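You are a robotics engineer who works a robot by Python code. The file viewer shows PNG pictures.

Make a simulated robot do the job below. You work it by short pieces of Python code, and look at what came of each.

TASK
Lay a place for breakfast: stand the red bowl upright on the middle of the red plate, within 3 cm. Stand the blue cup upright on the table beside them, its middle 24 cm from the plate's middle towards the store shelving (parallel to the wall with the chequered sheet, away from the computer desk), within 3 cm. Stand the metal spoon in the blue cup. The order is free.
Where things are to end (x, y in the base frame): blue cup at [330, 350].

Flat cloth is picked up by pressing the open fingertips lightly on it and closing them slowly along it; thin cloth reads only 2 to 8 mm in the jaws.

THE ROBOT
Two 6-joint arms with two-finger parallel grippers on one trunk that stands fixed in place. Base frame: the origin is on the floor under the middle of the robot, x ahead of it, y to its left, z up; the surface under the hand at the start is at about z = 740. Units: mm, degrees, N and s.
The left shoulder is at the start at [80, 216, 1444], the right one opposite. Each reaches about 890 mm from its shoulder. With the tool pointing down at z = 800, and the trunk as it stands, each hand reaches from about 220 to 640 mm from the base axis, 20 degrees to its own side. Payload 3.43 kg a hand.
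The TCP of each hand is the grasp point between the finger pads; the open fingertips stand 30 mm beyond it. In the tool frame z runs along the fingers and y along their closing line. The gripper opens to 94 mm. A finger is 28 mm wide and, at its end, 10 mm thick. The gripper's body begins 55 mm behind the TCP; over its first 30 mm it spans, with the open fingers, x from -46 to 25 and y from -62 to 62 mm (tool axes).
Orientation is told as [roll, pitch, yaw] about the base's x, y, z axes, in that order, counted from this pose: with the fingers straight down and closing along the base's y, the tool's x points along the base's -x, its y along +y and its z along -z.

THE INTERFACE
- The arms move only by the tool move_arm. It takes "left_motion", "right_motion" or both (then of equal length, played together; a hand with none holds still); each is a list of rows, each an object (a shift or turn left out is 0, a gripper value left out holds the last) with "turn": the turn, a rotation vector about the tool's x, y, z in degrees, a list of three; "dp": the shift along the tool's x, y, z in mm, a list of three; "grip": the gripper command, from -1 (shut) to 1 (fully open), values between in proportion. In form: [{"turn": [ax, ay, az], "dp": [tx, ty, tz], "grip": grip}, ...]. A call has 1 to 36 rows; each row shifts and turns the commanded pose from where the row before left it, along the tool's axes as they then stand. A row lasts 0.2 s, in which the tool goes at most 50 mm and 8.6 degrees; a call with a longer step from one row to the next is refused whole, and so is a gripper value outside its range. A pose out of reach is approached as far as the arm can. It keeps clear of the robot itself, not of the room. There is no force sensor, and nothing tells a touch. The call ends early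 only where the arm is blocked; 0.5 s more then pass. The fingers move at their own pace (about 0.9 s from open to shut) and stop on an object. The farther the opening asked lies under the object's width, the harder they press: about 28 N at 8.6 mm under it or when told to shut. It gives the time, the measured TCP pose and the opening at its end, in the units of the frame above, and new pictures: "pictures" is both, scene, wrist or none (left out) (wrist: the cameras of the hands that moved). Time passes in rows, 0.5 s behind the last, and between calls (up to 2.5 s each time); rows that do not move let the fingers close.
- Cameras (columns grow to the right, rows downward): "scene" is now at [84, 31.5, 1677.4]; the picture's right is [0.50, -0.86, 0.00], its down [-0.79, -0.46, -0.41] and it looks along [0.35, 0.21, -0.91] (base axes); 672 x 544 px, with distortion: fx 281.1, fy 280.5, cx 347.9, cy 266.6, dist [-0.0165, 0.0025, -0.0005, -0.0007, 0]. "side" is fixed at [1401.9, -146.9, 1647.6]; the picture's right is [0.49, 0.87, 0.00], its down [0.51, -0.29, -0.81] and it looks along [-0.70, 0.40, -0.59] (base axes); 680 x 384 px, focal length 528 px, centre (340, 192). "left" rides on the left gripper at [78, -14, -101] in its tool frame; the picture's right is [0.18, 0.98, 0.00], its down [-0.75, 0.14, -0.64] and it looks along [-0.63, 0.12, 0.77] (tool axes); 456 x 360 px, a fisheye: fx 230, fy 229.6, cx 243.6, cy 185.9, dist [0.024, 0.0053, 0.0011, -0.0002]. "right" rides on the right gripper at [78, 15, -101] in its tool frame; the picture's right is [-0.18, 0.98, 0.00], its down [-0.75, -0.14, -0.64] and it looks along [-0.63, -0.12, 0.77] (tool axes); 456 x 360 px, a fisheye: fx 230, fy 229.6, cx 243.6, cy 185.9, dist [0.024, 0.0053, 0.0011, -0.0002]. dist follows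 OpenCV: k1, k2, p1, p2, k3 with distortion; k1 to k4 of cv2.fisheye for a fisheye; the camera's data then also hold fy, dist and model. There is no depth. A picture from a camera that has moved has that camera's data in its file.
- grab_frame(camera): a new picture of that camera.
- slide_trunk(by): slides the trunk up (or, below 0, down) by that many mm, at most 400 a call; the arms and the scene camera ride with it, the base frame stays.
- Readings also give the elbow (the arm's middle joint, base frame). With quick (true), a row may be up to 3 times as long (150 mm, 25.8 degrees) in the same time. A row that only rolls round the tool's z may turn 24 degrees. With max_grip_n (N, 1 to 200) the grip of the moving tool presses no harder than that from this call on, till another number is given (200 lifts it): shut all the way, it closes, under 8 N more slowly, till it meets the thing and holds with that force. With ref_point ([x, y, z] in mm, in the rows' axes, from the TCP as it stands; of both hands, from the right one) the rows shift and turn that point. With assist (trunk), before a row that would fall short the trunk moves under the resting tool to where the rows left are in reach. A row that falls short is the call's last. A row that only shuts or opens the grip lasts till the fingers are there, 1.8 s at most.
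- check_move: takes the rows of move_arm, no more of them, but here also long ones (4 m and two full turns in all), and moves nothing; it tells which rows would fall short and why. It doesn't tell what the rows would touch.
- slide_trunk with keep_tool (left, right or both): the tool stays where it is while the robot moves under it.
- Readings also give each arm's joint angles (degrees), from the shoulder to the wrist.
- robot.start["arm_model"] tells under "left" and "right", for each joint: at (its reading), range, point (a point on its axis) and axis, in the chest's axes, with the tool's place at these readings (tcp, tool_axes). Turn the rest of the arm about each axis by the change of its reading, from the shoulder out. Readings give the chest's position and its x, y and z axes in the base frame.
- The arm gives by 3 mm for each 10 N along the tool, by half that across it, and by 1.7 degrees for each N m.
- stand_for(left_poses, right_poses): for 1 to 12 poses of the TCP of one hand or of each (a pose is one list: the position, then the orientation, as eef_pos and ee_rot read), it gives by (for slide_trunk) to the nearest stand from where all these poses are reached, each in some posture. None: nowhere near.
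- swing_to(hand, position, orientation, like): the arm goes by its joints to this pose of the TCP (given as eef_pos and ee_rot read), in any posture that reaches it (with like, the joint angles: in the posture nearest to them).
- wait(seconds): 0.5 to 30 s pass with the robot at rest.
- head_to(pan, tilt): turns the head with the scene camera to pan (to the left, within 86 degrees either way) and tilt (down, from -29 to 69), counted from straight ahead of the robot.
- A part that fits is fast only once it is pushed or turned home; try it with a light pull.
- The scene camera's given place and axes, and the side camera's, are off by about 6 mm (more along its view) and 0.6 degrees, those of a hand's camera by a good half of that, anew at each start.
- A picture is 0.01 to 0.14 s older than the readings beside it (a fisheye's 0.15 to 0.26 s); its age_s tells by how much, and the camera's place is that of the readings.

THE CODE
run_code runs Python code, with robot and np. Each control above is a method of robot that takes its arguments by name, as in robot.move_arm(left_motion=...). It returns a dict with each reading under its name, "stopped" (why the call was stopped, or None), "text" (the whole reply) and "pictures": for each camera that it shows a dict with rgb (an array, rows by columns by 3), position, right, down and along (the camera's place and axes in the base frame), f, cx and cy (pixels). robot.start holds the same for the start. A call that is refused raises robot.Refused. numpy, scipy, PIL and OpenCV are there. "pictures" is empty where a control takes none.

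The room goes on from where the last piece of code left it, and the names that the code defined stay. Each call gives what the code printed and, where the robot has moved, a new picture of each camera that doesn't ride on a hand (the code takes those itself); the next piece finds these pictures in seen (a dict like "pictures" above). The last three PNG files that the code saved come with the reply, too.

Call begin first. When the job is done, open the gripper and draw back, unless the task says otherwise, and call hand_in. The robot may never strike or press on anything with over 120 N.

Request:
begin()

```text
The code runs in /workdir/runs/start0.
time: 0.0
left_eef_pos: [90.7, 729.6, 962.9]
left_ee_rot: [0.1, 0.0, 0.0]
left_grip_width: 93.8
left_joint angles: [88.8, 26.7, 0.0, 75.8, 0.0, -102.5, -88.8]
left_elbow: [84.0, 410.8, 1137.7]
right_eef_pos: [526.0, 76.8, 988.9]
right_ee_rot: [0.0, 0.0, 0.0]
right_grip_width: 94.0
right_joint angles: [-33.3, 30.6, 0.0, 73.8, 0.0, -104.4, 33.3]
right_elbow: [263.9, -97.6, 1149.3]
trunk travel left (down, up): [-775.0, 65.0]
chest position: [-0.1, -0.3, 1443.0]
chest axes: [[1.0, -0.0002, -0.0002], [0.0002, 1.0, -0.0002], [0.0002, 0.0002, 1.0]]
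head pan, tilt: [30.2, 65.8]
at 0 s; pictures: scene, side
```

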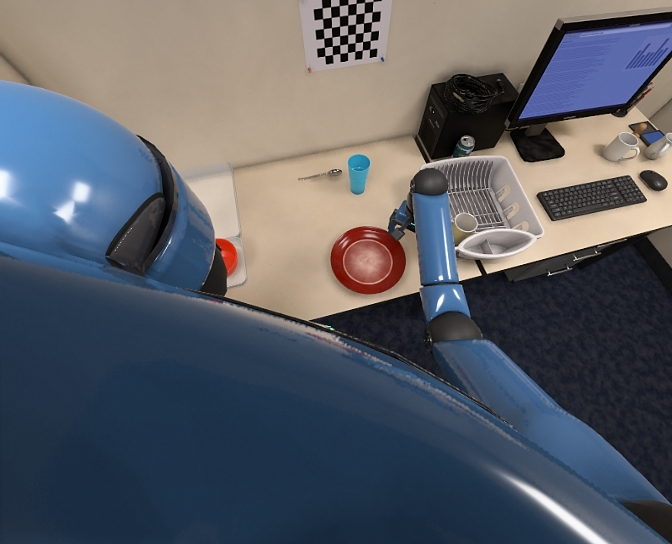

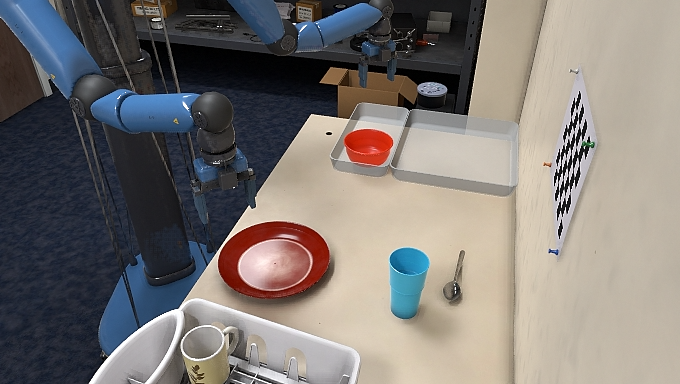

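```python
import json
from PIL import Image
print(robot.start.keys())
for k,v in robot.start.items():
    if k not in('pictures','text'): print(k, v)
for k,v in robot.start['pictures'].items():
    print(k,{a:b for a,b in v.items() if a!='rgb'})
def save(p,name,s=2):
    im=Image.fromarray(p['rgb']); im=im.resize((im.width*s,im.height*s),Image.LANCZOS); im.save(name)
P0=robot.start['pictures']
save(P0['scene'],'a.png'); 
r=robot.grab_frame(camera='left'); print(r.keys()); pl=r['pictures']['left']; save(pl,'b.png')
r=robot.grab_frame(camera='right'); pr=r['pictures']['right']; save(pr,'c.png')
print({a:b for a,b in pl.items() if a!='rgb'})
```

```text
dict_keys(['stopped', 'text', 'time', 'left_eef_pos', 'left_ee_rot', 'left_grip_width', 'left_joint angles', 'left_elbow', 'right_eef_pos', 'right_ee_rot', 'right_grip_width', 'right_joint angles', 'right_elbow', 'trunk travel left (down, up)', 'chest position', 'chest axes', 'head pan, tilt', 'pictures', 'arm_model'])
stopped None
time 0.0
left_eef_pos [90.7, 729.6, 962.9]
left_ee_rot [0.1, 0.0, 0.0]
left_grip_width 93.8
left_joint angles [88.8, 26.7, 0.0, 75.8, 0.0, -102.5, -88.8]
left_elbow [84.0, 410.8, 1137.7]
right_eef_pos [526.0, 76.8, 988.9]
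right_ee_rot [0.0, 0.0, 0.0]
right_grip_width 94.0
right_joint angles [-33.3, 30.6, 0.0, 73.8, 0.0, -104.4, 33.3]
right_elbow [263.9, -97.6, 1149.3]
trunk travel left (down, up) [-775.0, 65.0]
chest position [-0.1, -0.3, 1443.0]
chest axes [[1.0, -0.0002, -0.0002], [0.0002, 1.0, -0.0002], [0.0002, 0.0002, 1.0]]
head pan, tilt [30.2, 65.8]
arm_model {'left': {'at': [88.81, 26.68, 0.0, 75.78, 0.0, -102.46, -88.81], 'range': [[-107.0, 107.0], [-66.0, 124.0], [0.0, 0.0], [2.0, 147.0], [-164.0, 164.0], [-115.0, 115.0], [-172.0, 172.0]], 'point': [[79.8, 215.3, 102.1], [79.8, 215.4, 0.3], [80.8, 264.2, -96.9], [83.9, 411.2, -306.9], [86.1, 518.4, -321.1], [90.5, 729.2, -274.5], [90.5, 729.2, -344.5]], 'axis': [[-0.0002, -0.0002, 1.0], [0.9998, -0.0208, 0.0002], [0.0, 0.0, 0.0], [0.9998, -0.0208, 0.0002], [-0.0202, -0.9762, -0.2159], [0.9998, -0.0208, 0.0001], [-0.0001, -0.0002, 1.0]], 'slides': [False, False, False, False, False, False, False], 'tcp': [90.5, 729.2, -479.5], 'tool_axes': [[-1.0, 0.0, -0.0001], [0.0, 1.0, 0.0002], [0.0001, 0.0002, -1.0]]}, 'right': {'at': [-33.28, 30.58, 0.0, 73.78, 0.0, -104.36, 33.29], 'range': [[-107.0, 107.0], [-66.0, 124.0], [0.0, 0.0], [2.0, 147.0], [-164.0, 164.0], [-115.0, 115.0], [-172.0, 172.0]], 'point': [[79.8, -215.9, 102.1], [79.8, -215.9, 0.2], [126.0, -185.5, -93.4], [260.6, -97.2, -293.0], [350.6, -38.1, -303.6], [525.4, 76.7, -250.0], [525.4, 76.7, -320.0]], 'axis': [[0.0002, 0.0002, -1.0], [0.5488, -0.836, -0.0001], [0.0, 0.0, 0.0], [0.5488, -0.836, -0.0001], [0.8098, 0.5316, 0.2483], [0.5487, -0.836, 0.0], [0.0002, 0.0001, -1.0]], 'slides': [False, False, False, False, False, False, False], 'tcp': [525.5, 76.7, -455.0], 'tool_axes': [[-1.0, 0.0002, -0.0002], [0.0002, 1.0, 0.0001], [0.0002, 0.0001, -1.0]]}}
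scene {'position': array([  84. ,   31.5, 1677.4]), 'right': array([ 5.024e-01, -8.646e-01,  1.000e-04]), 'down': array([-0.7887, -0.4583, -0.4098]), 'along': array([ 0.3543,  0.2058, -0.9122]), 'f': 281.1, 'cx': 347.9, 'cy': 266.6, 'fy': 280.5, 'dist': array([-0.0165,  0.0025, -0.0005, -0.0007,  0.    ]), 'model': 'radial', 'age_s': 0.074}
right {'position': array([ 450.4,   91.1, 1087.6]), 'right': array([ 0.1848,  0.9827, -0.001 ]), 'down': array([ 0.7526, -0.1409,  0.6432]), 'along': array([ 0.632 , -0.1196, -0.7656]), 'f': 230.0, 'cx': 243.6, 'cy': 185.9, 'fy': 229.6, 'dist': array([ 0.024 ,  0.0053,  0.0011, -0.0002]), 'model': 'fisheye', 'age_s': 0.233}
left {'position': array([  14.1,  716.1, 1064.1]), 'right': array([-1.824e-01,  9.832e-01, -4.000e-04]), 'down': array([0.7545, 0.1402, 0.6412]), 'along': array([ 0.6305,  0.1166, -0.7674]), 'f': 230.0, 'cx': 243.6, 'cy': 185.9, 'fy': 229.6, 'dist': array([ 0.024 ,  0.0053,  0.0011, -0.0002]), 'model': 'fisheye', 'age_s': 0.173}
side {'position': array([1401.9, -146.9, 1647.6]), 'right': array([0.4942, 0.8694, 0.    ]), 'down': array([ 0.5128, -0.2915, -0.8075]), 'along': array([-0.702 ,  0.3991, -0.5898]), 'f': 527.5, 'cx': 340.0, 'cy': 192.0, 'age_s': 0.079}
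dict_keys(['stopped', 'text', 'taken', 'pictures'])
{'position': array([  14.1,  716.1, 1064.1]), 'right': array([-1.824e-01,  9.832e-01, -4.000e-04]), 'down': array([0.7545, 0.1402, 0.6412]), 'along': array([ 0.6305,  0.1166, -0.7674]), 'f': 230.0, 'cx': 243.6, 'cy': 185.9, 'fy': 229.6, 'dist': array([ 0.024 ,  0.0053,  0.0011, -0.0002]), 'model': 'fisheye', 'age_s': 0.173}
at 0 s; pictures: a.png, b.png, c.png
```

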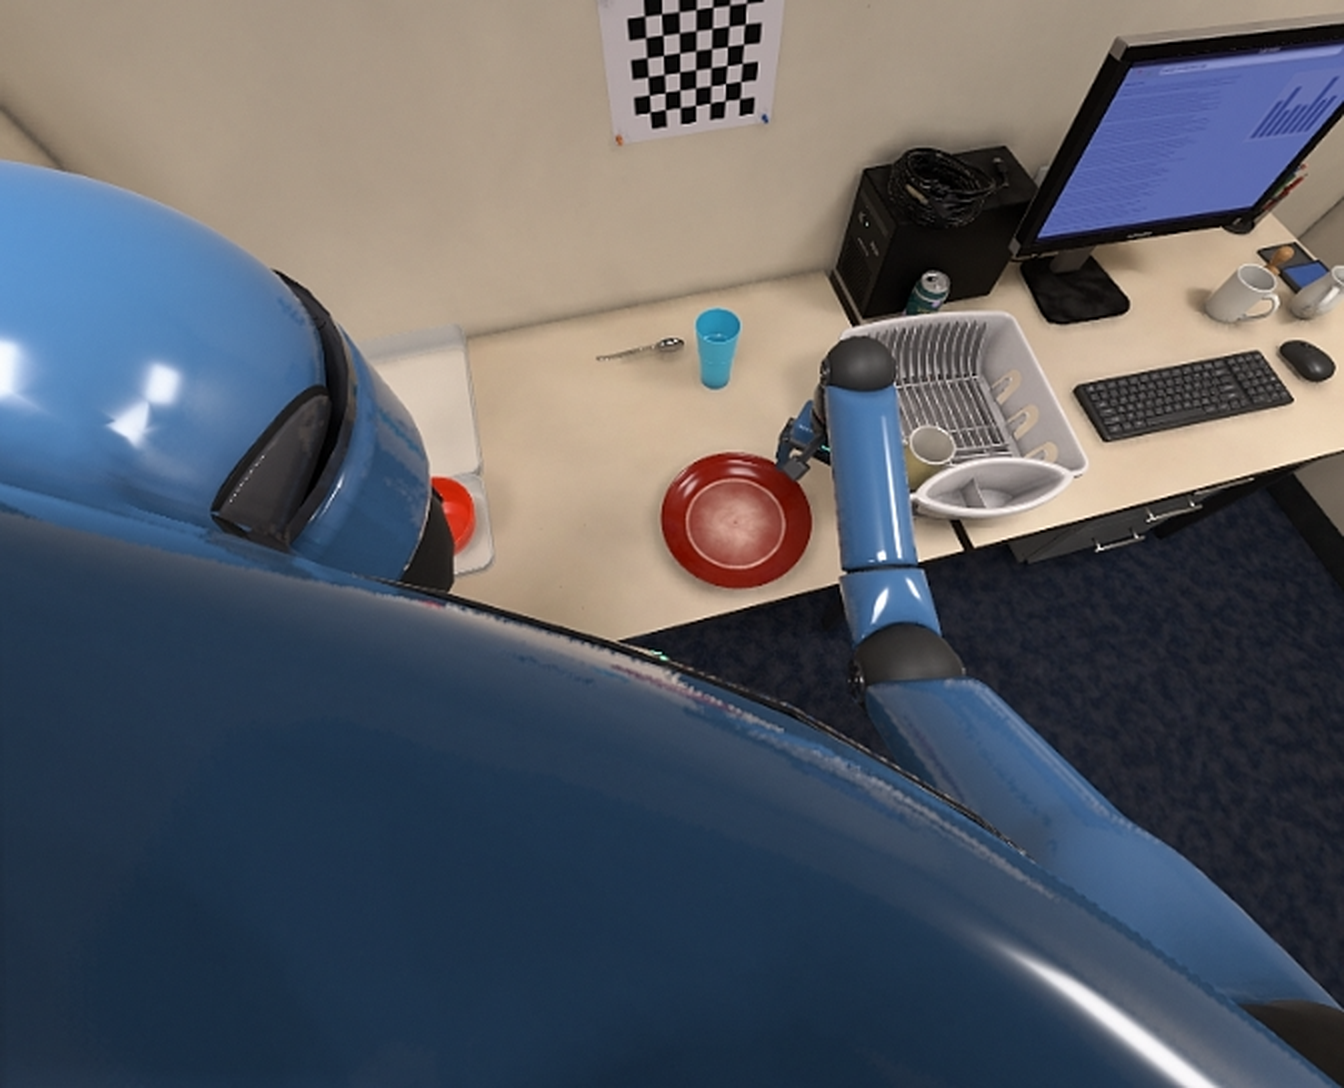

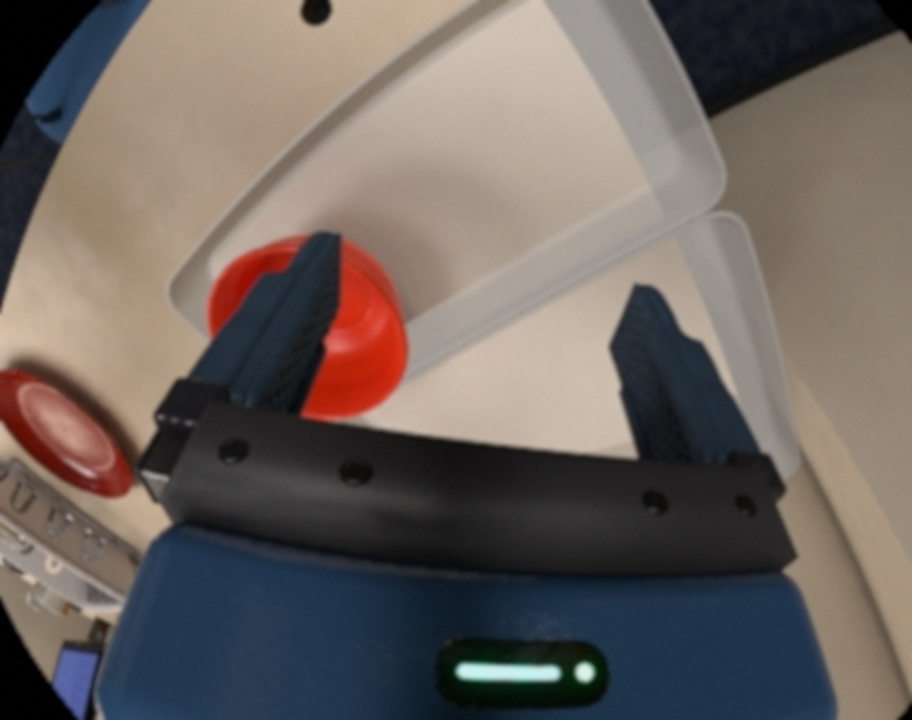

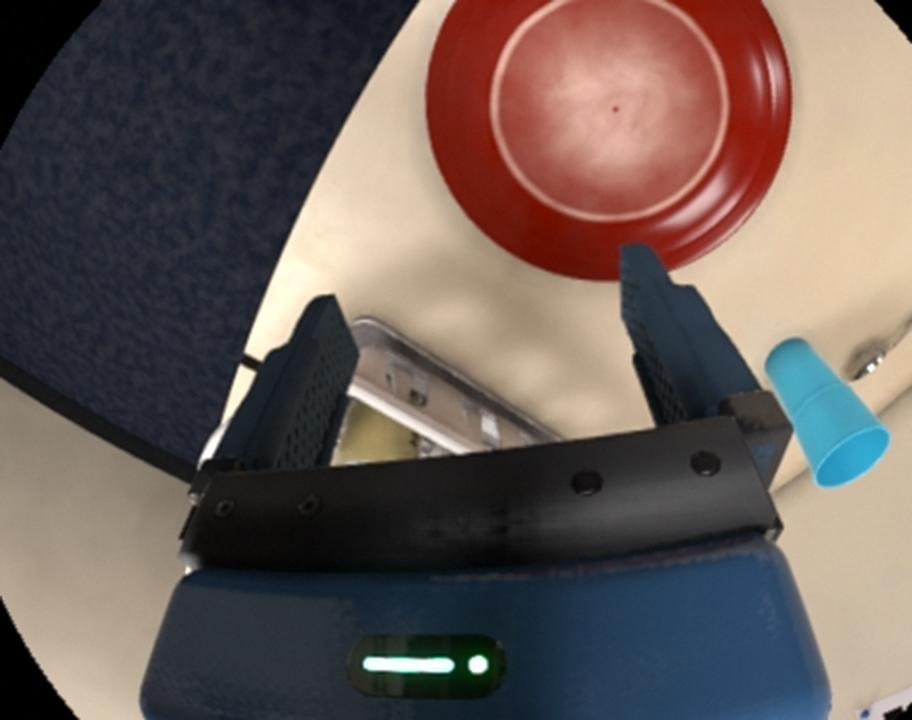

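```python
import cv2
from scipy.spatial.transform import Rotation as Rot
from scipy.optimize import least_squares
from PIL import ImageDraw
def camK(p): return np.array([[p['f'],0,p['cx']],[0,p.get('fy',p['f']),p['cy']],[0,0,1.]])
def camR(p): return np.array([p['right'],p['down'],p['along']],float)
def ray(p,u,v):
    K=camK(p); pt=np.array([[[u,v]]],float)
    m=p.get('model')
    if m=='fisheye':
        xd=(u-K[0,2])/K[0,0]; yd=(v-K[1,2])/K[1,1]; td=np.hypot(xd,yd); th=td; k=p['dist']
        for _ in range(20): th=td/(1+k[0]*th**2+k[1]*th**4+k[2]*th**6+k[3]*th**8)
        d=np.array([np.sin(th)*xd/max(td,1e-9),np.sin(th)*yd/max(td,1e-9),np.cos(th)])
    elif m=='radial':
        x,y=cv2.undistortPoints(pt,K,np.array(p['dist'],float))[0,0]; d=np.array([x,y,1])
    else: d=np.array([(u-K[0,2])/K[0,0],(v-K[1,2])/K[1,1],1])
    d=camR(p).T@d
    return np.array(p['position'],float), d/np.linalg.norm(d)
def proj(p,X):
    X=np.atleast_2d(np.array(X,float)); c=(X-p['position'])@camR(p).T; K=camK(p); m=p.get('model')
    if m=='fisheye':
        r=np.hypot(c[:,0],c[:,1]); th=np.arctan2(r,c[:,2]); k=p['dist']
        td=th*(1+k[0]*th**2+k[1]*th**4+k[2]*th**6+k[3]*th**8)
        x=td*c[:,0]/np.maximum(r,1e-9); y=td*c[:,1]/np.maximum(r,1e-9)
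    else:
        x=c[:,0]/c[:,2]; y=c[:,1]/c[:,2]
        if m=='radial':
            k1,k2,p1,p2,k3=p['dist']; r2=x*x+y*y; f=1+k1*r2+k2*r2**2+k3*r2**3
            x,y=x*f+2*p1*x*y+p2*(r2+2*x*x), y*f+p1*(r2+2*y*y)+2*p2*x*y
    return np.stack([K[0,0]*x+K[0,2],K[1,1]*y+K[1,2]],1)
def onz(p,u,v,z):
    o,d=ray(p,u,v); return o+d*(z-o[2])/d[2]
def tri(obs):
    A=np.zeros((3,3)); b=np.zeros(3); rs=[ray(*o) for o in obs]
    for o,d in rs:
        M=np.eye(3)-np.outer(d,d); A+=M; b+=M@o
    X=np.linalg.solve(A,b)
    return X,[round(float(np.linalg.norm(np.cross(X-o,d))),1) for o,d in rs]
def crop(p,box,name,s=5,pts=None,step=10):
    x0,y0,x1,y1=box
    im=Image.fromarray(p['rgb']).crop(box).resize(((x1-x0)*s,(y1-y0)*s),Image.BICUBIC)
    d=ImageDraw.Draw(im)
    for x in range((x0//step+1)*step,x1,step):
        X=(x-x0+.5)*s; d.line([X,0,X,6],fill='yellow'); 
        if x%(2*step)==0: d.text((X-8,8),str(x),fill='yellow')
    for y in range((y0//step+1)*step,y1,step):
        Y=(y-y0+.5)*s; d.line([0,Y,6,Y],fill='yellow');
        if y%(2*step)==0: d.text((8,Y-5),str(y),fill='yellow')
    if pts is not None:
        for u,v in proj(p,pts):
            X=(u-x0+.5)*s;Y=(v-y0+.5)*s; d.ellipse([X-1.5,Y-1.5,X+1.5,Y+1.5],fill='lime')
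    im.save(name)
np.set_printoptions(precision=1,suppress=True)
crop(P0['scene'],(200,130,430,310),'a.png',5)
crop(P0['side'],(200,90,530,340),'b.png',4)
print('plate',tri([(P0['scene'],367.5,261.5),(P0['side'],275,264),(pr,308,54.5)]))
print('cup top',tri([(P0['scene'],358.7,161.5),(P0['side'],409,261),(pr,425.5,228)]))
print('spoon end',tri([(P0['scene'],298.5,179),(P0['side'],462,251)]))
print('spoon tip',tri([(P0['scene'],341.5,171.5),(P0['side'],450,302)]))
print('bowl',tri([(pl,154,163),(P0['side'],368.5,141)]))
```

```text
plate (array([504.8, 182.3, 739.4]), [9.0, 2.6, 7.6])
cup top (array([779.7, 377.4, 885.1]), [12.7, 4.9, 9.9])
spoon end (array([692.1, 620.4, 741. ]), [8.3, 8.3])
spoon tip (array([815.1, 481.1, 746.2]), [8.5, 8.5])
bowl (array([209.5, 627.4, 807.3]), [4.9, 4.9])
at 0 s; pictures: a.png, b.png
```

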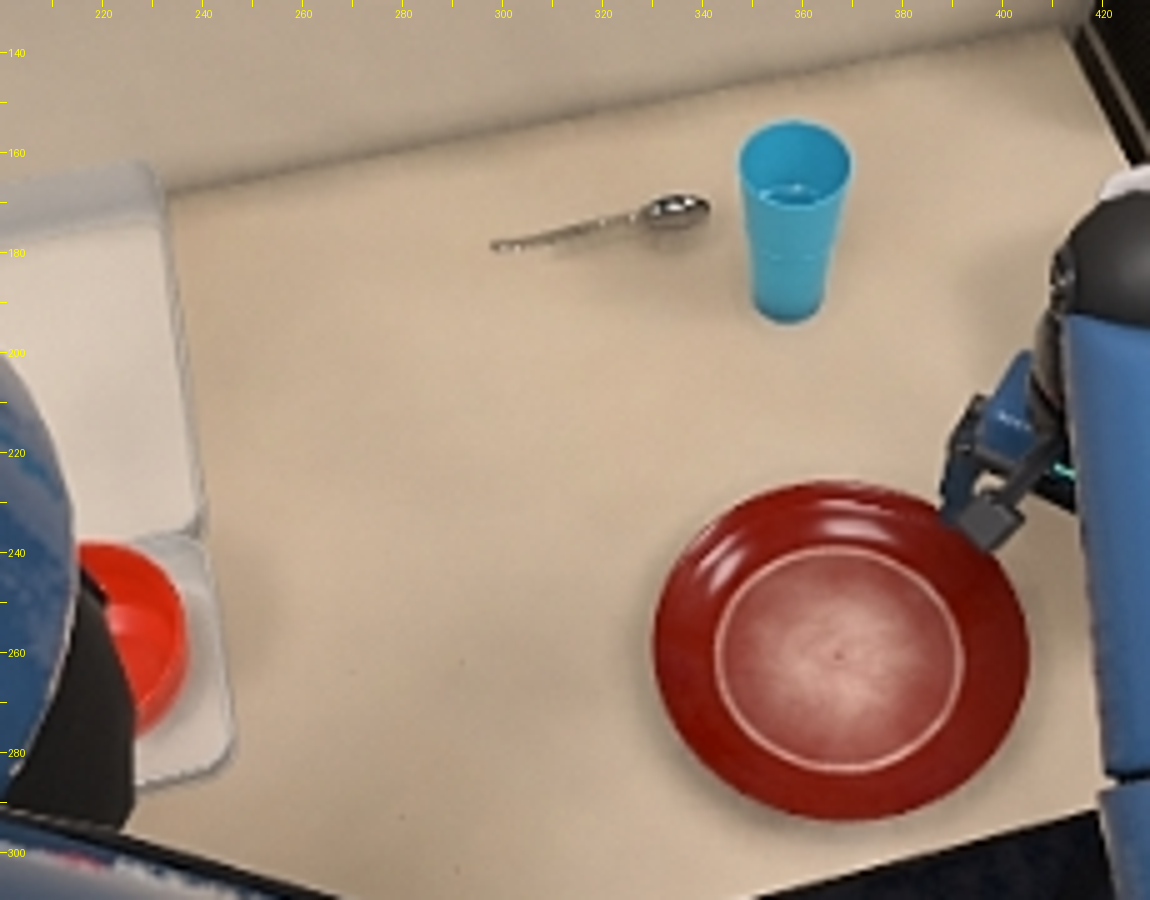

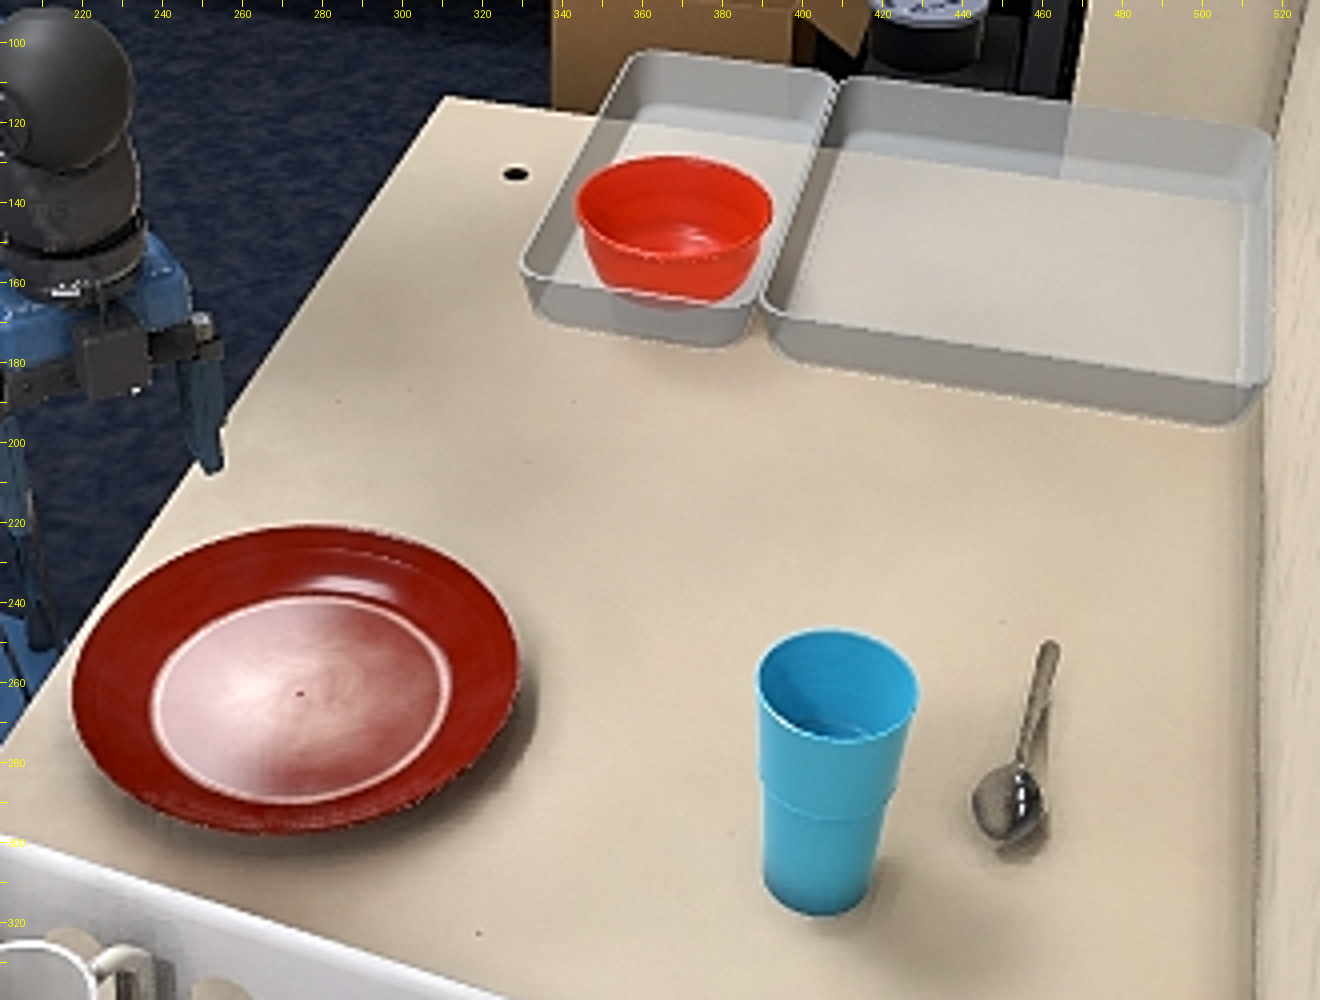

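```python
r=robot.head_to(pan=-55,tilt=55); save(r['pictures']['scene'],'a.png',1); pA=r['pictures']['scene']
r=robot.head_to(pan=0,tilt=60); save(r['pictures']['scene'],'b.png',1); pB=r['pictures']['scene']
r=robot.head_to(pan=35,tilt=50); pC=r['pictures']['scene']
print(r['text'])
```

```text
time: 5.0
left_eef_pos: [90.5, 729.6, 962.9]
left_ee_rot: [0.1, 0.0, 0.0]
left_grip_width: 93.8
left_joint angles: [88.8, 26.7, 0.0, 75.8, 0.0, -102.5, -88.8]
left_elbow: [84.0, 410.8, 1137.7]
right_eef_pos: [526.0, 77.0, 988.9]
right_ee_rot: [0.0, 0.0, 0.0]
right_grip_width: 94.0
right_joint angles: [-33.3, 30.6, 0.0, 73.8, 0.0, -104.4, 33.3]
right_elbow: [263.9, -97.6, 1149.3]
trunk travel left (down, up): [-775.0, 65.0]
chest position: [-0.1, -0.3, 1443.0]
chest axes: [[1.0, 0.0, -0.0002], [0.0, 1.0, -0.0002], [0.0002, 0.0002, 1.0]]
head pan, tilt: [35.0, 50.0]
at 5 s; pictures: scene, side, a.png, b.png
```

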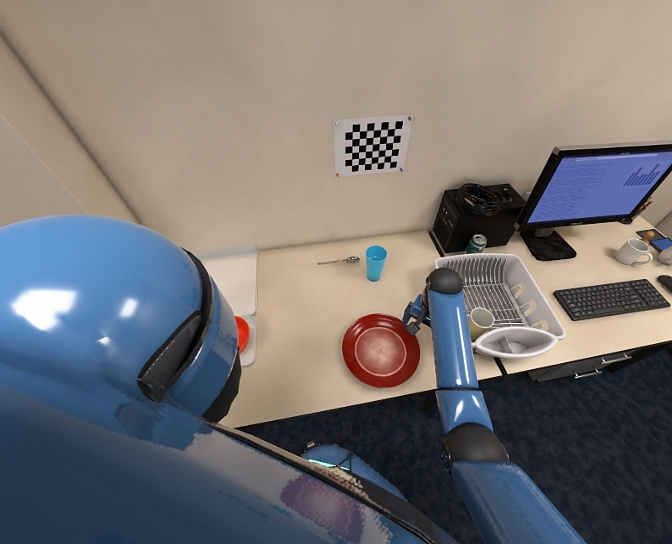

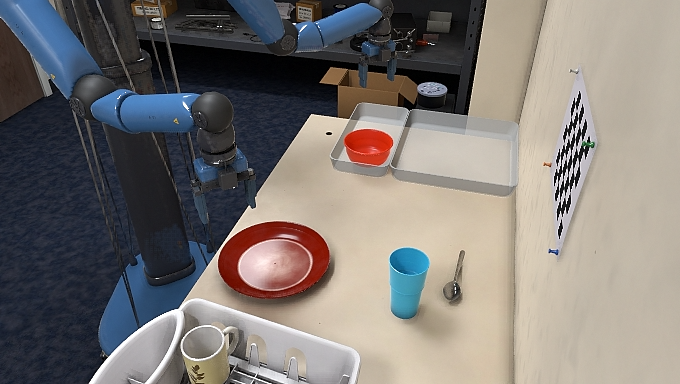

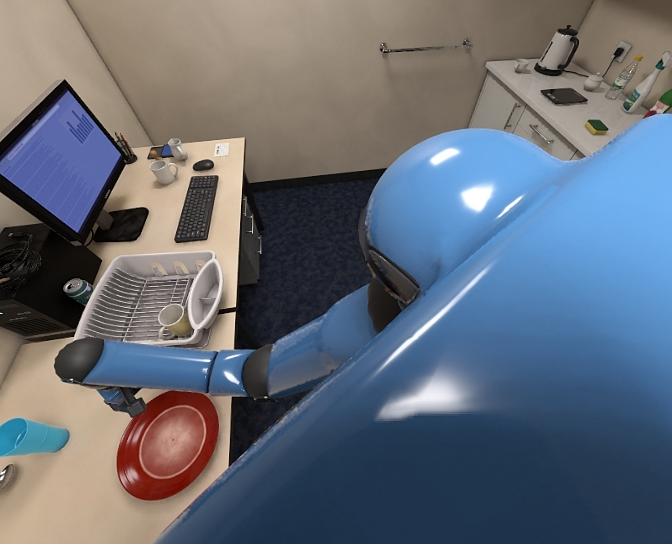

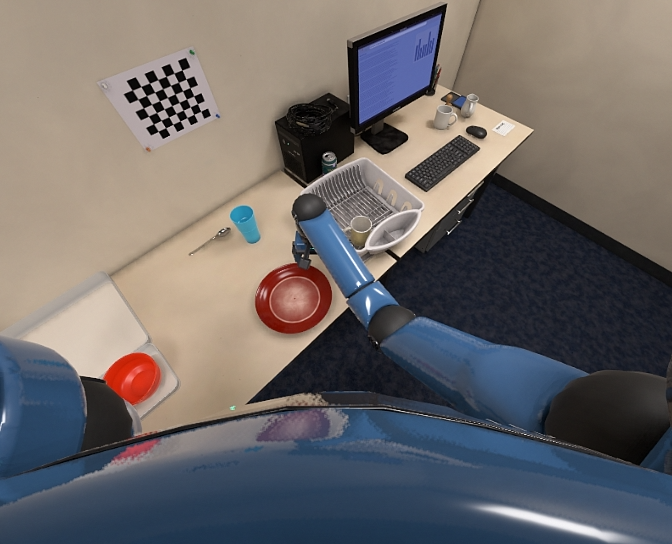

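```python
R0=np.diag([-1.,1,-1])
def rpy2R(a): return Rot.from_euler('xyz',a,degrees=True).as_matrix()@R0
def R2rpy(R): return Rot.from_matrix(R@R0.T).as_euler('xyz',degrees=True)
S={'r':r}
def pose(h):
    r=S['r']; return np.array(r[h+'_eef_pos'],float), rpy2R(r[h+'_ee_rot'])
def rows_for(p,R,way,v=35,w=6,ease=True):
    rows=[]
    for (p1,R1) in way:
        p1=np.array(p1,float); rv=Rot.from_matrix(R.T@R1).as_rotvec()
        L=np.linalg.norm(p1-p); A=np.degrees(np.linalg.norm(rv))
        n=max(1,int(np.ceil(max(L/v,A/w))))
        if ease and n>=2:
            wts=np.array([.4]+[1]*(n-1)+[.6,.3] if n>2 else [.5,1,.5]); 
        else: wts=np.ones(n)
        s=np.cumsum(wts)/wts.sum(); pa,Ra=p.copy(),R.copy()
        for t in s:
            pn=pa+(p1-pa)*t; Rn=Ra@Rot.from_rotvec(rv*t).as_matrix()
            rows.append({'dp':[float(x) for x in R.T@(pn-p)],'turn':[float(x) for x in np.degrees(Rot.from_matrix(R.T@Rn).as_rotvec())]})
            p,R=pn,Rn
    return rows
def brief(h):
    r=S['r']; print(h,'t',r['time'],'pos',r[h+'_eef_pos'],'rot',r[h+'_ee_rot'],'w',r[h+'_grip_width'],'q',r[h+'_joint angles'],'elb',r[h+'_elbow'],'chest',r['chest position'][2],'stop',r['stopped'])
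def go(h,way,v=35,w=6,ease=True,**kw):
    p,R=pose(h); rows=rows_for(p,R,way,v,w,ease)
    for i in range(0,len(rows),36):
        S['r']=robot.move_arm(**{h+'_motion':rows[i:i+36]},**kw)
        if S['r']['stopped']: print(S['r']['text']); break
    brief(h); return S['r']
def chk(h,way,v=35,w=6):
    p,R=pose(h); rows=rows_for(p,R,way,1e4,1e3,False)
    print(robot.check_move(**{h+'_motion':rows})['text'])
def grip(h,g,**kw):
    S['r']=robot.move_arm(**{h+'_motion':[{'grip':g}]},**kw); brief(h)
def gw(w): return 2*w/94-1
def shot(c,name=None,s=2):
    p=robot.grab_frame(camera=c)['pictures'][c]
    if name: save(p,name,s)
    return p
way=[((500,60,1050),rpy2R([0,0,0])),((470,-250,1070),rpy2R([0,0,-20])),((260,-580,1070),rpy2R([0,0,-60]))]
chk('right',way)
```

```text
right hand would fall short: row 1, 2, 3 (row 1: joint 5 at its end (1 is at the shoulder); short by 12.0 mm and 0.0 degrees; no clear posture reaches the last pose from here; it does with the tool turned by [-13.0, -7.0, 0.0] degrees about the base axes; with assist the robot looks for a place from which the rows are in reach)
at 5 s; pictures: scene, side
```

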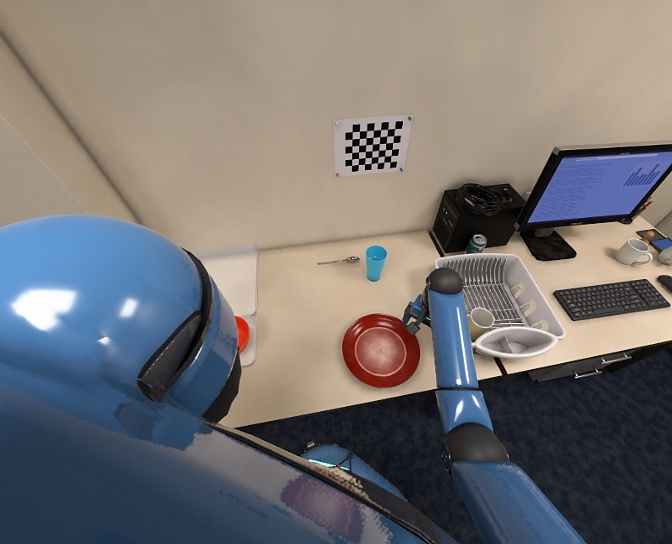

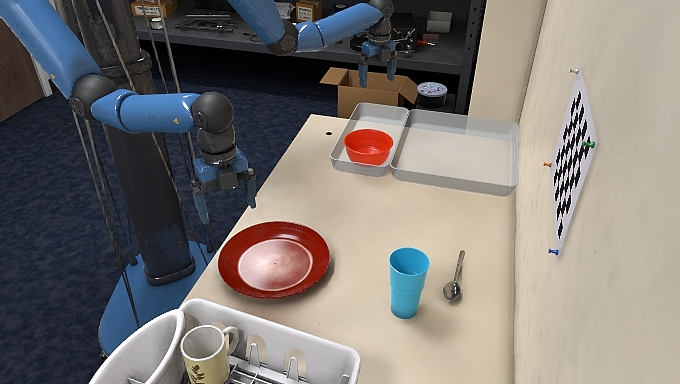

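```python
AM=robot.start['arm_model']
def fk(h,q,cz=1443.0,full=False):
    m=AM[h]; T=np.eye(4); pts=[]
    for i in range(7):
        a=np.array(m['axis'][i]); p=np.array(m['point'][i])
        pts.append(T[:3,:3]@p+T[:3,3]+[0,0,cz])
        if np.linalg.norm(a)<.5: continue
        Ri=Rot.from_rotvec(a/np.linalg.norm(a)*np.radians(q[i]-m['at'][i])).as_matrix()
        Ti=np.eye(4); Ti[:3,:3]=Ri; Ti[:3,3]=p-Ri@p; T=T@Ti
    p=T[:3,:3]@np.array(m['tcp'])+T[:3,3]+[0,0,cz]; R=T[:3,:3]@np.array(m['tool_axes']).T
    return (p,R,pts) if full else (p,R)
def ik(h,p,R,cz=None,q0=None):
    if cz is None: cz=S['r']['chest position'][2]
    if q0 is None: q0=S['r'][h+'_joint angles']
    idx=[0,1,3,4,5,6]; rg=np.array(AM[h]['range'],float)[idx]; rg[2,0]=13
    def ex(x): q=np.zeros(7); q[idx]=x; return q
    def f(x):
        pp,RR=fk(h,ex(x),cz); return np.r_[pp-p,200*Rot.from_matrix(RR.T@R).as_rotvec()]
    s=least_squares(f,np.clip(np.array(q0,float)[idx],rg[:,0]+.1,rg[:,1]-.1),bounds=(rg[:,0],rg[:,1]))
    return ex(s.x),round(float(np.linalg.norm(s.fun)),1)
print(fk('right',S['r']['right_joint angles']))
print('rack holder tip',tri([(P0['scene'],456,252),(P0['side'],180,311)]))
print('mug',tri([(P0['scene'],465.5,222),(P0['side'],203,342)]))
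S['r']=robot.slide_trunk(by=55); brief('right'); brief('left')
q=np.array(S['r']['right_joint angles']); cz=S['r']['chest position'][2]
way=[]
for a,d in [(-10,0),(15,0),(40,0),(65,0)]:
    qq=q.copy(); qq[0]=a; way.append(fk('right',qq,cz)); print(way[-1][0])
chk('right',way)
```

```text
(array([525.5,  76.9, 988.3]), array([[-1.,  0.,  0.],
       [ 0.,  1.,  0.],
       [-0.,  0., -1.]]))
rack holder tip (array([635.4, -70.1, 843.1]), [4.3, 4.3])
mug (array([747.5, -54.9, 863.5]), [5.5, 5.5])
right t 6.3 pos [525.7, 76.5, 1043.8] rot [0.0, 0.0, 0.0] w 94.0 q [-33.3, 30.6, 0.0, 73.7, 0.0, -104.3, 33.3] elb [264.5, -94.8, 1205.9] chest 1497.7 stop None
left t 6.3 pos [90.7, 729.9, 1018.0] rot [0.0, 0.0, 0.0] w 93.8 q [88.8, 26.7, 0.0, 75.7, 0.0, -102.4, -88.8] elb [83.0, 411.5, 1188.0] chest 1497.7 stop None
[ 605.  -123.2 1042.4]
[ 594.9 -353.8 1042.4]
[ 488.3 -558.5 1042.3]
[ 305.2 -699.  1042.2]
every row is in reach
at 6 s; pictures: scene, side
```

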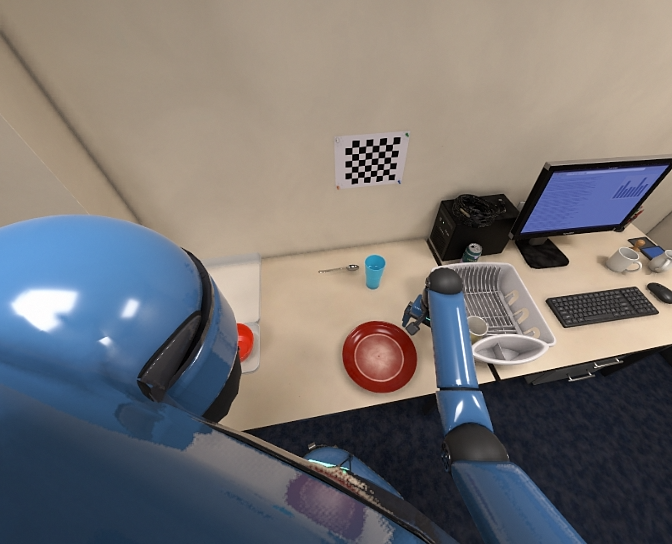

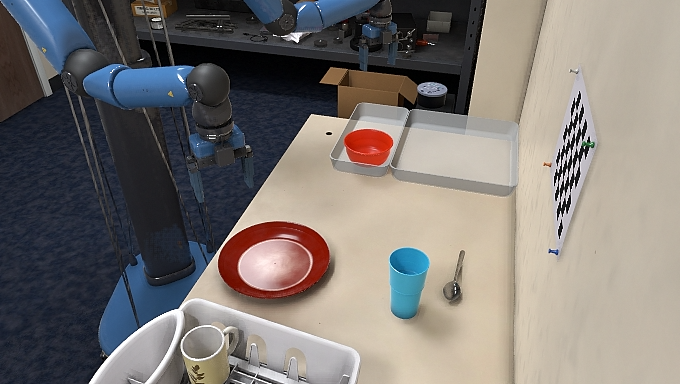

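```python
go('right',way,v=45,w=7)
go('left',[((270,640,1000),rpy2R([0,0,0]))])
robot.wait(seconds=.5)
b1=shot('left','a.png')
go('left',[((215,700,960),rpy2R([0,0,70]))])
robot.wait(seconds=.5)
b2=shot('left','b.png')
S['r']=robot.head_to(pan=10,tilt=60); pD=S['r']['pictures']['scene']
```

```text
right t 12.9 pos [303.8, -699.3, 1040.9] rot [0.0, 0.2, -98.4] w 94.0 q [65.2, 30.8, 0.0, 73.2, 0.2, -104.2, 33.3] elb [172.4, -412.4, 1206.9] chest 1497.7 stop None
left t 14.9 pos [269.1, 639.6, 1000.0] rot [0.1, 0.1, 0.0] w 93.8 q [65.9, 18.0, 0.0, 86.0, -0.1, -104.0, -65.9] elb [137.9, 348.3, 1165.4] chest 1497.7 stop None
left t 18.5 pos [216.0, 701.0, 959.0] rot [-0.1, 0.3, 70.1] w 93.8 q [74.4, 24.8, 0.0, 68.1, 0.0, -93.3, -4.4] elb [130.4, 393.8, 1186.2] chest 1497.7 stop None
at 20 s; pictures: scene, side, a.png, b.png
```

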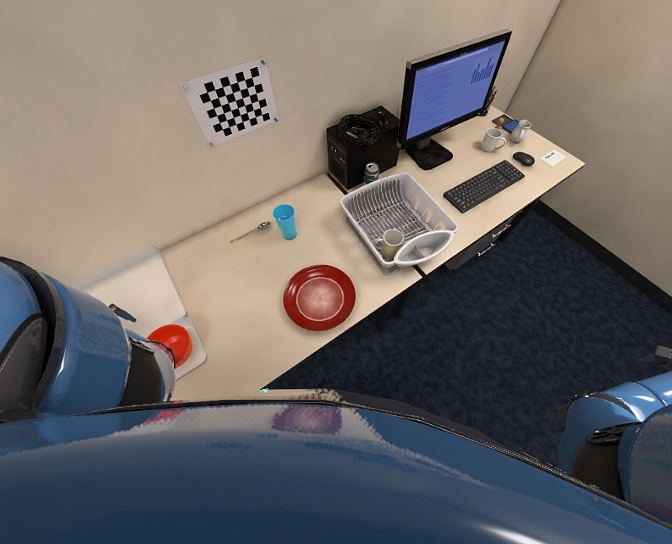

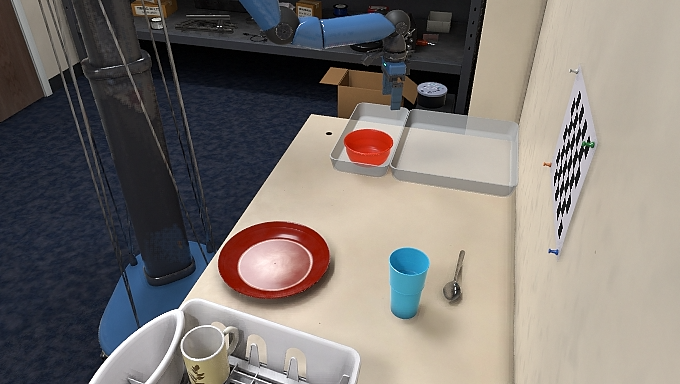

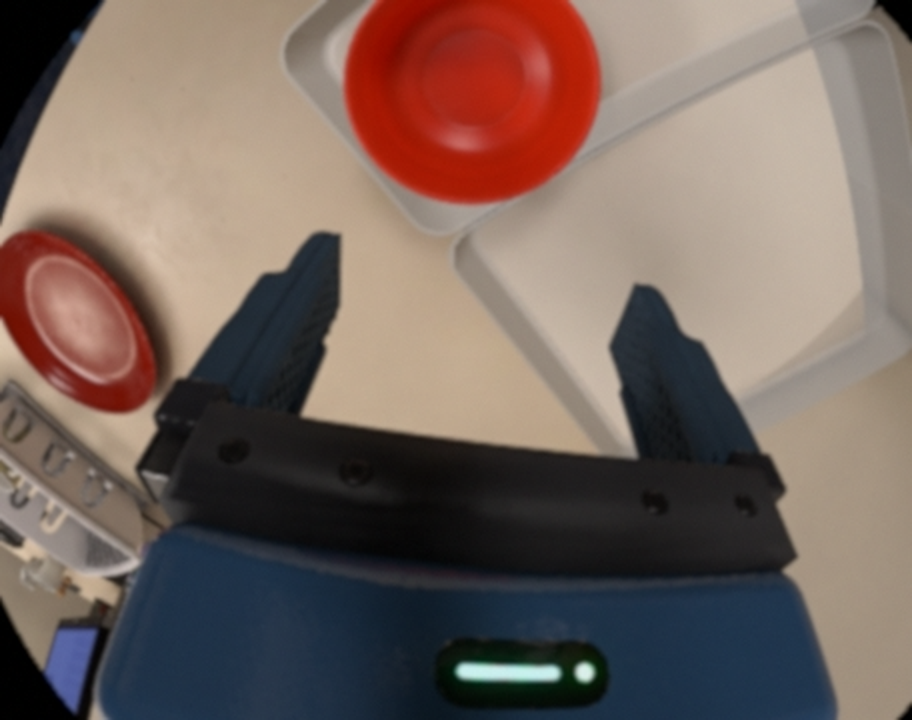

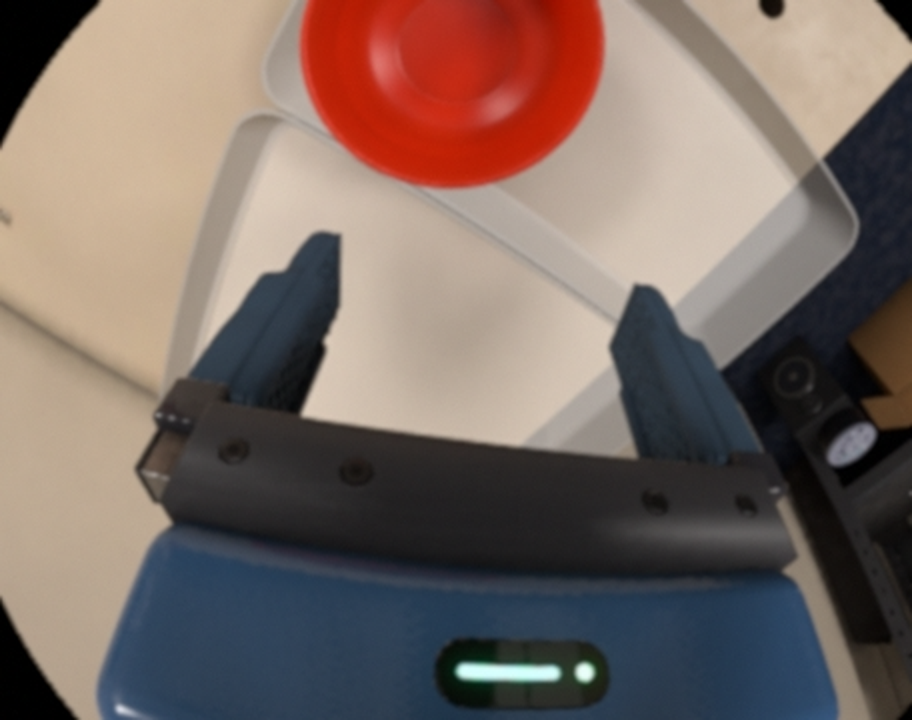

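```python
def redmask(p):
    a=p['rgb'].astype(float); return ((a[...,0]>2.1*a[...,1]+8)&(a[...,0]>2.1*a[...,2])&(a[...,0]>50)).astype(np.uint8)
def contour(mask,uv):
    cs,_=cv2.findContours(mask,cv2.RETR_EXTERNAL,cv2.CHAIN_APPROX_NONE)
    c=max(cs,key=lambda c:cv2.pointPolygonTest(c,(float(uv[0]),float(uv[1])),True))[:,0,:].astype(float)
    H,W=mask.shape
    return c[(c[:,0]>1)&(c[:,1]>1)&(c[:,0]<W-2)&(c[:,1]<H-2)]
def rays(p,c): return np.array([ray(p,u,v)[1] for u,v in c])
def fitcirc(obs,x0,fixz=None):
    D=[(np.array(p['position']),rays(p,c)) for p,c in obs]
    def f(x):
        z=x[2] if fixz is None else fixz; out=[]
        for o,d in D:
            X=o+d*((z-o[2])/d[:,2:3]); out.append((np.hypot(X[:,0]-x[0],X[:,1]-x[1])-x[3])/np.sqrt(len(d))*10)
        return np.concatenate(out)
    s=least_squares(f,x0,loss='soft_l1'); return s.x,np.sqrt(np.mean(s.fun**2))
def circ(c,r,n=48): 
    t=np.linspace(0,2*np.pi,n,endpoint=False); return np.array(c)+r*np.stack([np.cos(t),np.sin(t),0*t],1)
c1=contour(redmask(b1),(236,40)); c2=contour(redmask(b2),(226,30)); c0=contour(redmask(pl),(185,170)); c0=c0[(c0[:,0]>180)&(c0[:,1]>160)]
print(fitcirc([(b1,c1),(b2,c2)],[209,627,807,70]))
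print(fitcirc([(b1,c1),(b2,c2),(pl,c0)],[209,627,807,70]))
for z in (800,810,820): print(z,fitcirc([(b1,c1)],[209,627,807,70],z),fitcirc([(b2,c2)],[209,627,807,70],z))
print('hole',tri([(pl,157.5,4.5),(b2,385.5,2.5)]), onz(P0['side'],328.5,133,740))
sd=seen['side']
cp=contour(redmask(pr),(230,60)); cp=cp[~((cp[:,0]>305)&(cp[:,0]<338)&(cp[:,1]>115))]
cp=cp[np.hypot(cp[:,0]-305,cp[:,1]-50)>78]
cpl=contour(redmask(b1),(10,130))
print('plate',fitcirc([(pr,cp),(b1,cpl)],[503,183,765,130]))
cd=contour(redmask(pD),(290,297)); cs_=contour(redmask(sd),(225,262))
for z in (760,770): print(z,[fitcirc([o],[503,183,765,130],z) for o in [(pr,cp),(b1,cpl),(pD,cd),(sd,cs_)]])
crop(sd,(325,110,410,180),'a.png',12,step=5)
```

```text
(array([219.2, 619.8, 823. ,  71. ]), np.float64(1.553449053760129))
(array([219.9, 619.6, 809.5,  74.7]), np.float64(1.5026502155558277))
800 (array([216.2, 620. , 807. ,  78.1]), np.float64(0.28296888682554)) (array([222.7, 617.1, 807. ,  79.3]), np.float64(0.21966338303431213))
810 (array([215.4, 620.2, 807. ,  75.5]), np.float64(0.2735514911026311)) (array([222. , 617.4, 809. ,  76.2]), np.float64(0.2112210534692714))
820 (array([214.6, 620.3, 807. ,  72.9]), np.float64(0.26413410706047386)) (array([221.2, 617.6, 807. ,  73.2]), np.float64(0.20277876163391784))
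hole (array([ -1. , 597.1, 731.4]), [0.4, 0.4]) [  2.5 603.1 740. ]
plate (array([505. , 174.7, 757.5, 133.6]), np.float64(5.442285575026915))
760 [(array([507.3, 174.7, 765. , 134. ]), np.float64(0.9835405590167633)), (array([499.2, 177.7, 763.3, 129.9]), np.float64(7.036248489178052)), (array([509.5, 194.2, 763.1, 133.3]), np.float64(1.1875647451419515)), (array([497.9, 180.9, 765. , 133.9]), np.float64(0.7521811207417338))]
770 [(array([505.5, 172.2, 764.8, 129.9]), np.float64(0.9517692890323318)), (array([490.1, 190.9, 766.8, 126.1]), np.float64(6.8275251604188085)), (array([505.3, 192.4, 764.5, 131.9]), np.float64(1.1753224767140715)), (array([508.1, 177.2, 765. , 132.4]), np.float64(0.7436992637285383))]
at 20 s; pictures: a.png
```

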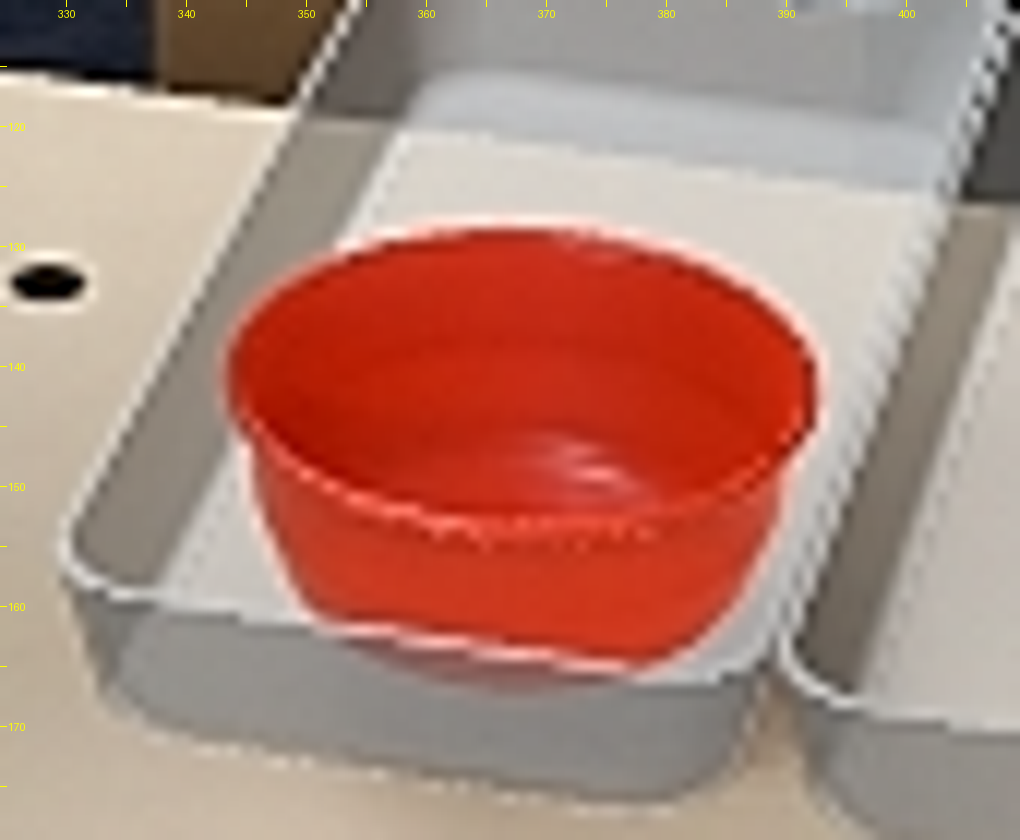

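```python
def tiltR(az,tilt,yaw):
    # fingers lean by tilt toward azimuth az; yaw as for the upright tool
    a=np.radians(az); ax=np.array([np.sin(a),-np.cos(a),0])
    return Rot.from_rotvec(ax*np.radians(tilt)).as_matrix()@rpy2R([0,0,yaw])
print(tiltR(0,30,0)[:,2]*10)
CAMP=np.array([78,-14,-101.])
def viewpose(target,R,dist):
    d=R@np.array([-0.28,0.05,0.96]); d/=np.linalg.norm(d)
    cam=np.array(target)-d*dist; return cam-R@CAMP,R
PL=np.array([505,178,745.])
views=[viewpose(PL,tiltR(0,0,60),350),viewpose(PL,tiltR(0,0,130),340),viewpose(PL,tiltR(0,25,90),350),viewpose(PL,tiltR(0,25,0),400),viewpose(PL,tiltR(-60,28,-30),400),viewpose(PL,tiltR(0,0,-90),340),viewpose(PL,tiltR(70,25,-60),330),viewpose(PL,tiltR(0,0,0),340)]
for p,R in views: print(p,R2rpy(R),ik('left',p,R,q0=[0,20,0,80,0,-100,R2rpy(R)[2]]))
chk('left',[((400,450,990),rpy2R([0,0,60]))]+views[:4])
```

```text
[ 5.   0.  -8.7]
[498.1 159.  979.6] [ 0.  0. 60.] (array([  -7.7,   10.8,    0. ,   92.1,    0. , -102.9,   67.7]), 0.0)
[518.3 166.8 970. ] [  0.   0. 130.] (array([  -6.3,   13.7,    0. ,   86.4,    0. , -100.1,  136.3]), 0.0)
[409.  158.1 959.1] [-25.   0.  90.] (array([-13.3, -17. ,   0. , 114.2,  -5.8, -72.9, 103.8]), 0.0)
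[354.9 172.  986.7] [  0. -25.   0.] (array([-13. , -26.1,   0. , 125.5,  -5.6, -75. ,  13.3]), 0.0)
[407.9 302.  982.1] [-14.9 -24.  -26.8] (array([  31.2,   -4.4,    0. ,  106.1,   28.6, -100.9,  -55.5]), 0.0)
[502.  195.1 970. ] [  0.   0. -90.] (array([  -2.8,   10.7,    0. ,   90.4,    0. , -101.2,  -87.2]), 0.0)
[464.3 102.9 943.3] [ 19.7  15.8 -57.3] (array([-28.7,   7.7,   0. ,  86.2, -24.9, -97.1, -33.8]), 0.0)
[487.9 175.  970. ] [0. 0. 0.] (array([  -5.7,    8.7,    0. ,   93.1,    0. , -101.8,    5.7]), 0.0)
every row is in reach
at 20 s; pictures: scene, side
```

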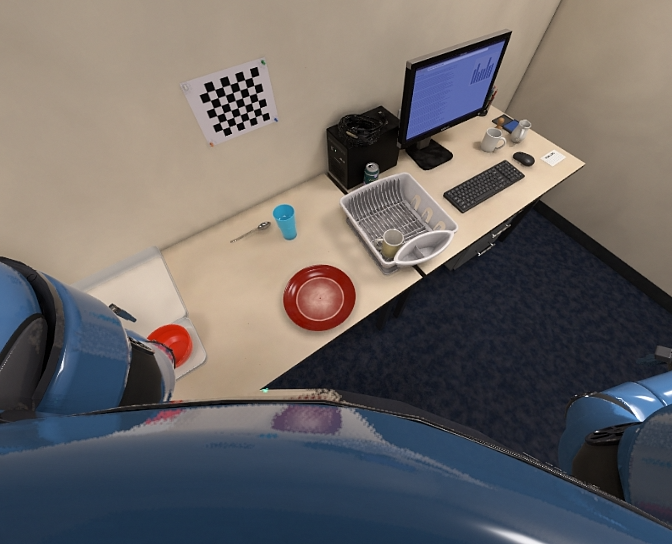

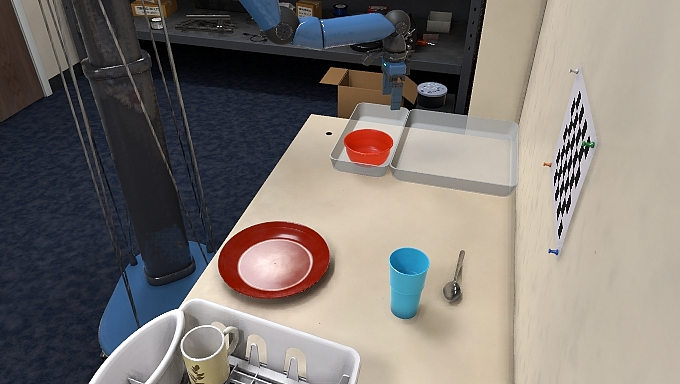

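```python
def look(h='left'):
    S['r']=robot.wait(seconds=.5); p=shot(h); p=dict(p); p['tcp']=pose(h); return p
def montage(ps,name,cols=3,s=1):
    W,H=456*s,360*s; im=Image.new('RGB',(W*cols,H*((len(ps)+cols-1)//cols)))
    for i,p in enumerate(ps): im.paste(Image.fromarray(p['rgb']).resize((W,H),Image.LANCZOS),((i%cols)*W,(i//cols)*H))
    im.save(name)
CV=[]
go('left',[((400,450,990),rpy2R([0,0,60]))],v=45,w=7)
for vw in views:
    r=go('left',[vw],v=45,w=8)
    if r['stopped']: break
    CV.append(look())
montage(CV,'a.png')
```

```text
left t 22.6 pos [399.8, 448.8, 990.0] rot [-0.1, -0.2, 60.0] w 93.8 q [36.2, 6.8, 0.0, 99.2, 0.0, -105.9, 23.8] elb [141.9, 266.6, 1143.7] chest 1498.7 stop None
left t 24.8 pos [497.9, 159.4, 979.5] rot [-0.2, -0.1, 60.0] w 93.8 q [-7.7, 10.6, 0.0, 92.4, -0.1, -102.8, 67.6] elb [183.1, 202.9, 1149.0] chest 1498.7 stop None
left t 28.0 pos [517.4, 166.8, 970.6] rot [0.1, -0.3, 130.1] w 93.8 q [-6.3, 13.8, 0.0, 86.4, 0.0, -100.4, 136.5] elb [199.1, 204.2, 1153.9] chest 1498.7 stop None
left t 30.4 pos [409.4, 160.2, 960.8] rot [-25.3, 0.2, 90.1] w 93.8 q [-12.8, -17.1, 0.0, 114.6, -5.6, -72.9, 103.6] elb [9.3, 230.8, 1143.1] chest 1498.7 stop None
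left t 34.0 pos [355.7, 172.1, 986.1] rot [0.0, -25.0, -0.4] w 93.8 q [-12.7, -26.0, 0.0, 125.5, -5.4, -75.0, 12.7] elb [-39.7, 245.1, 1154.2] chest 1498.7 stop None
left t 36.4 pos [407.6, 302.1, 982.9] rot [-14.7, -23.9, -26.8] w 93.8 q [31.2, -4.6, 0.0, 106.6, 28.4, -101.1, -55.4] elb [87.9, 218.4, 1137.1] chest 1498.7 stop None
left t 39.4 pos [501.8, 194.4, 969.9] rot [-0.3, -0.1, -90.0] w 93.8 q [-2.8, 10.9, 0.0, 90.2, 0.1, -101.3, -87.1] elb [182.3, 208.4, 1153.1] chest 1498.7 stop None
left t 41.8 pos [464.1, 104.2, 943.5] rot [19.9, 15.8, -57.3] w 93.8 q [-28.7, 7.5, 0.0, 86.4, -25.1, -97.0, -33.8] elb [152.6, 175.9, 1142.1] chest 1498.7 stop None
left t 44.7 pos [488.2, 176.0, 966.2] rot [0.0, 0.1, 0.2] w 93.8 q [-5.6, 8.7, 0.0, 93.0, 0.1, -101.8, 5.8] elb [168.7, 209.2, 1147.5] chest 1498.7 stop None
at 45 s; pictures: scene, side, a.png
```

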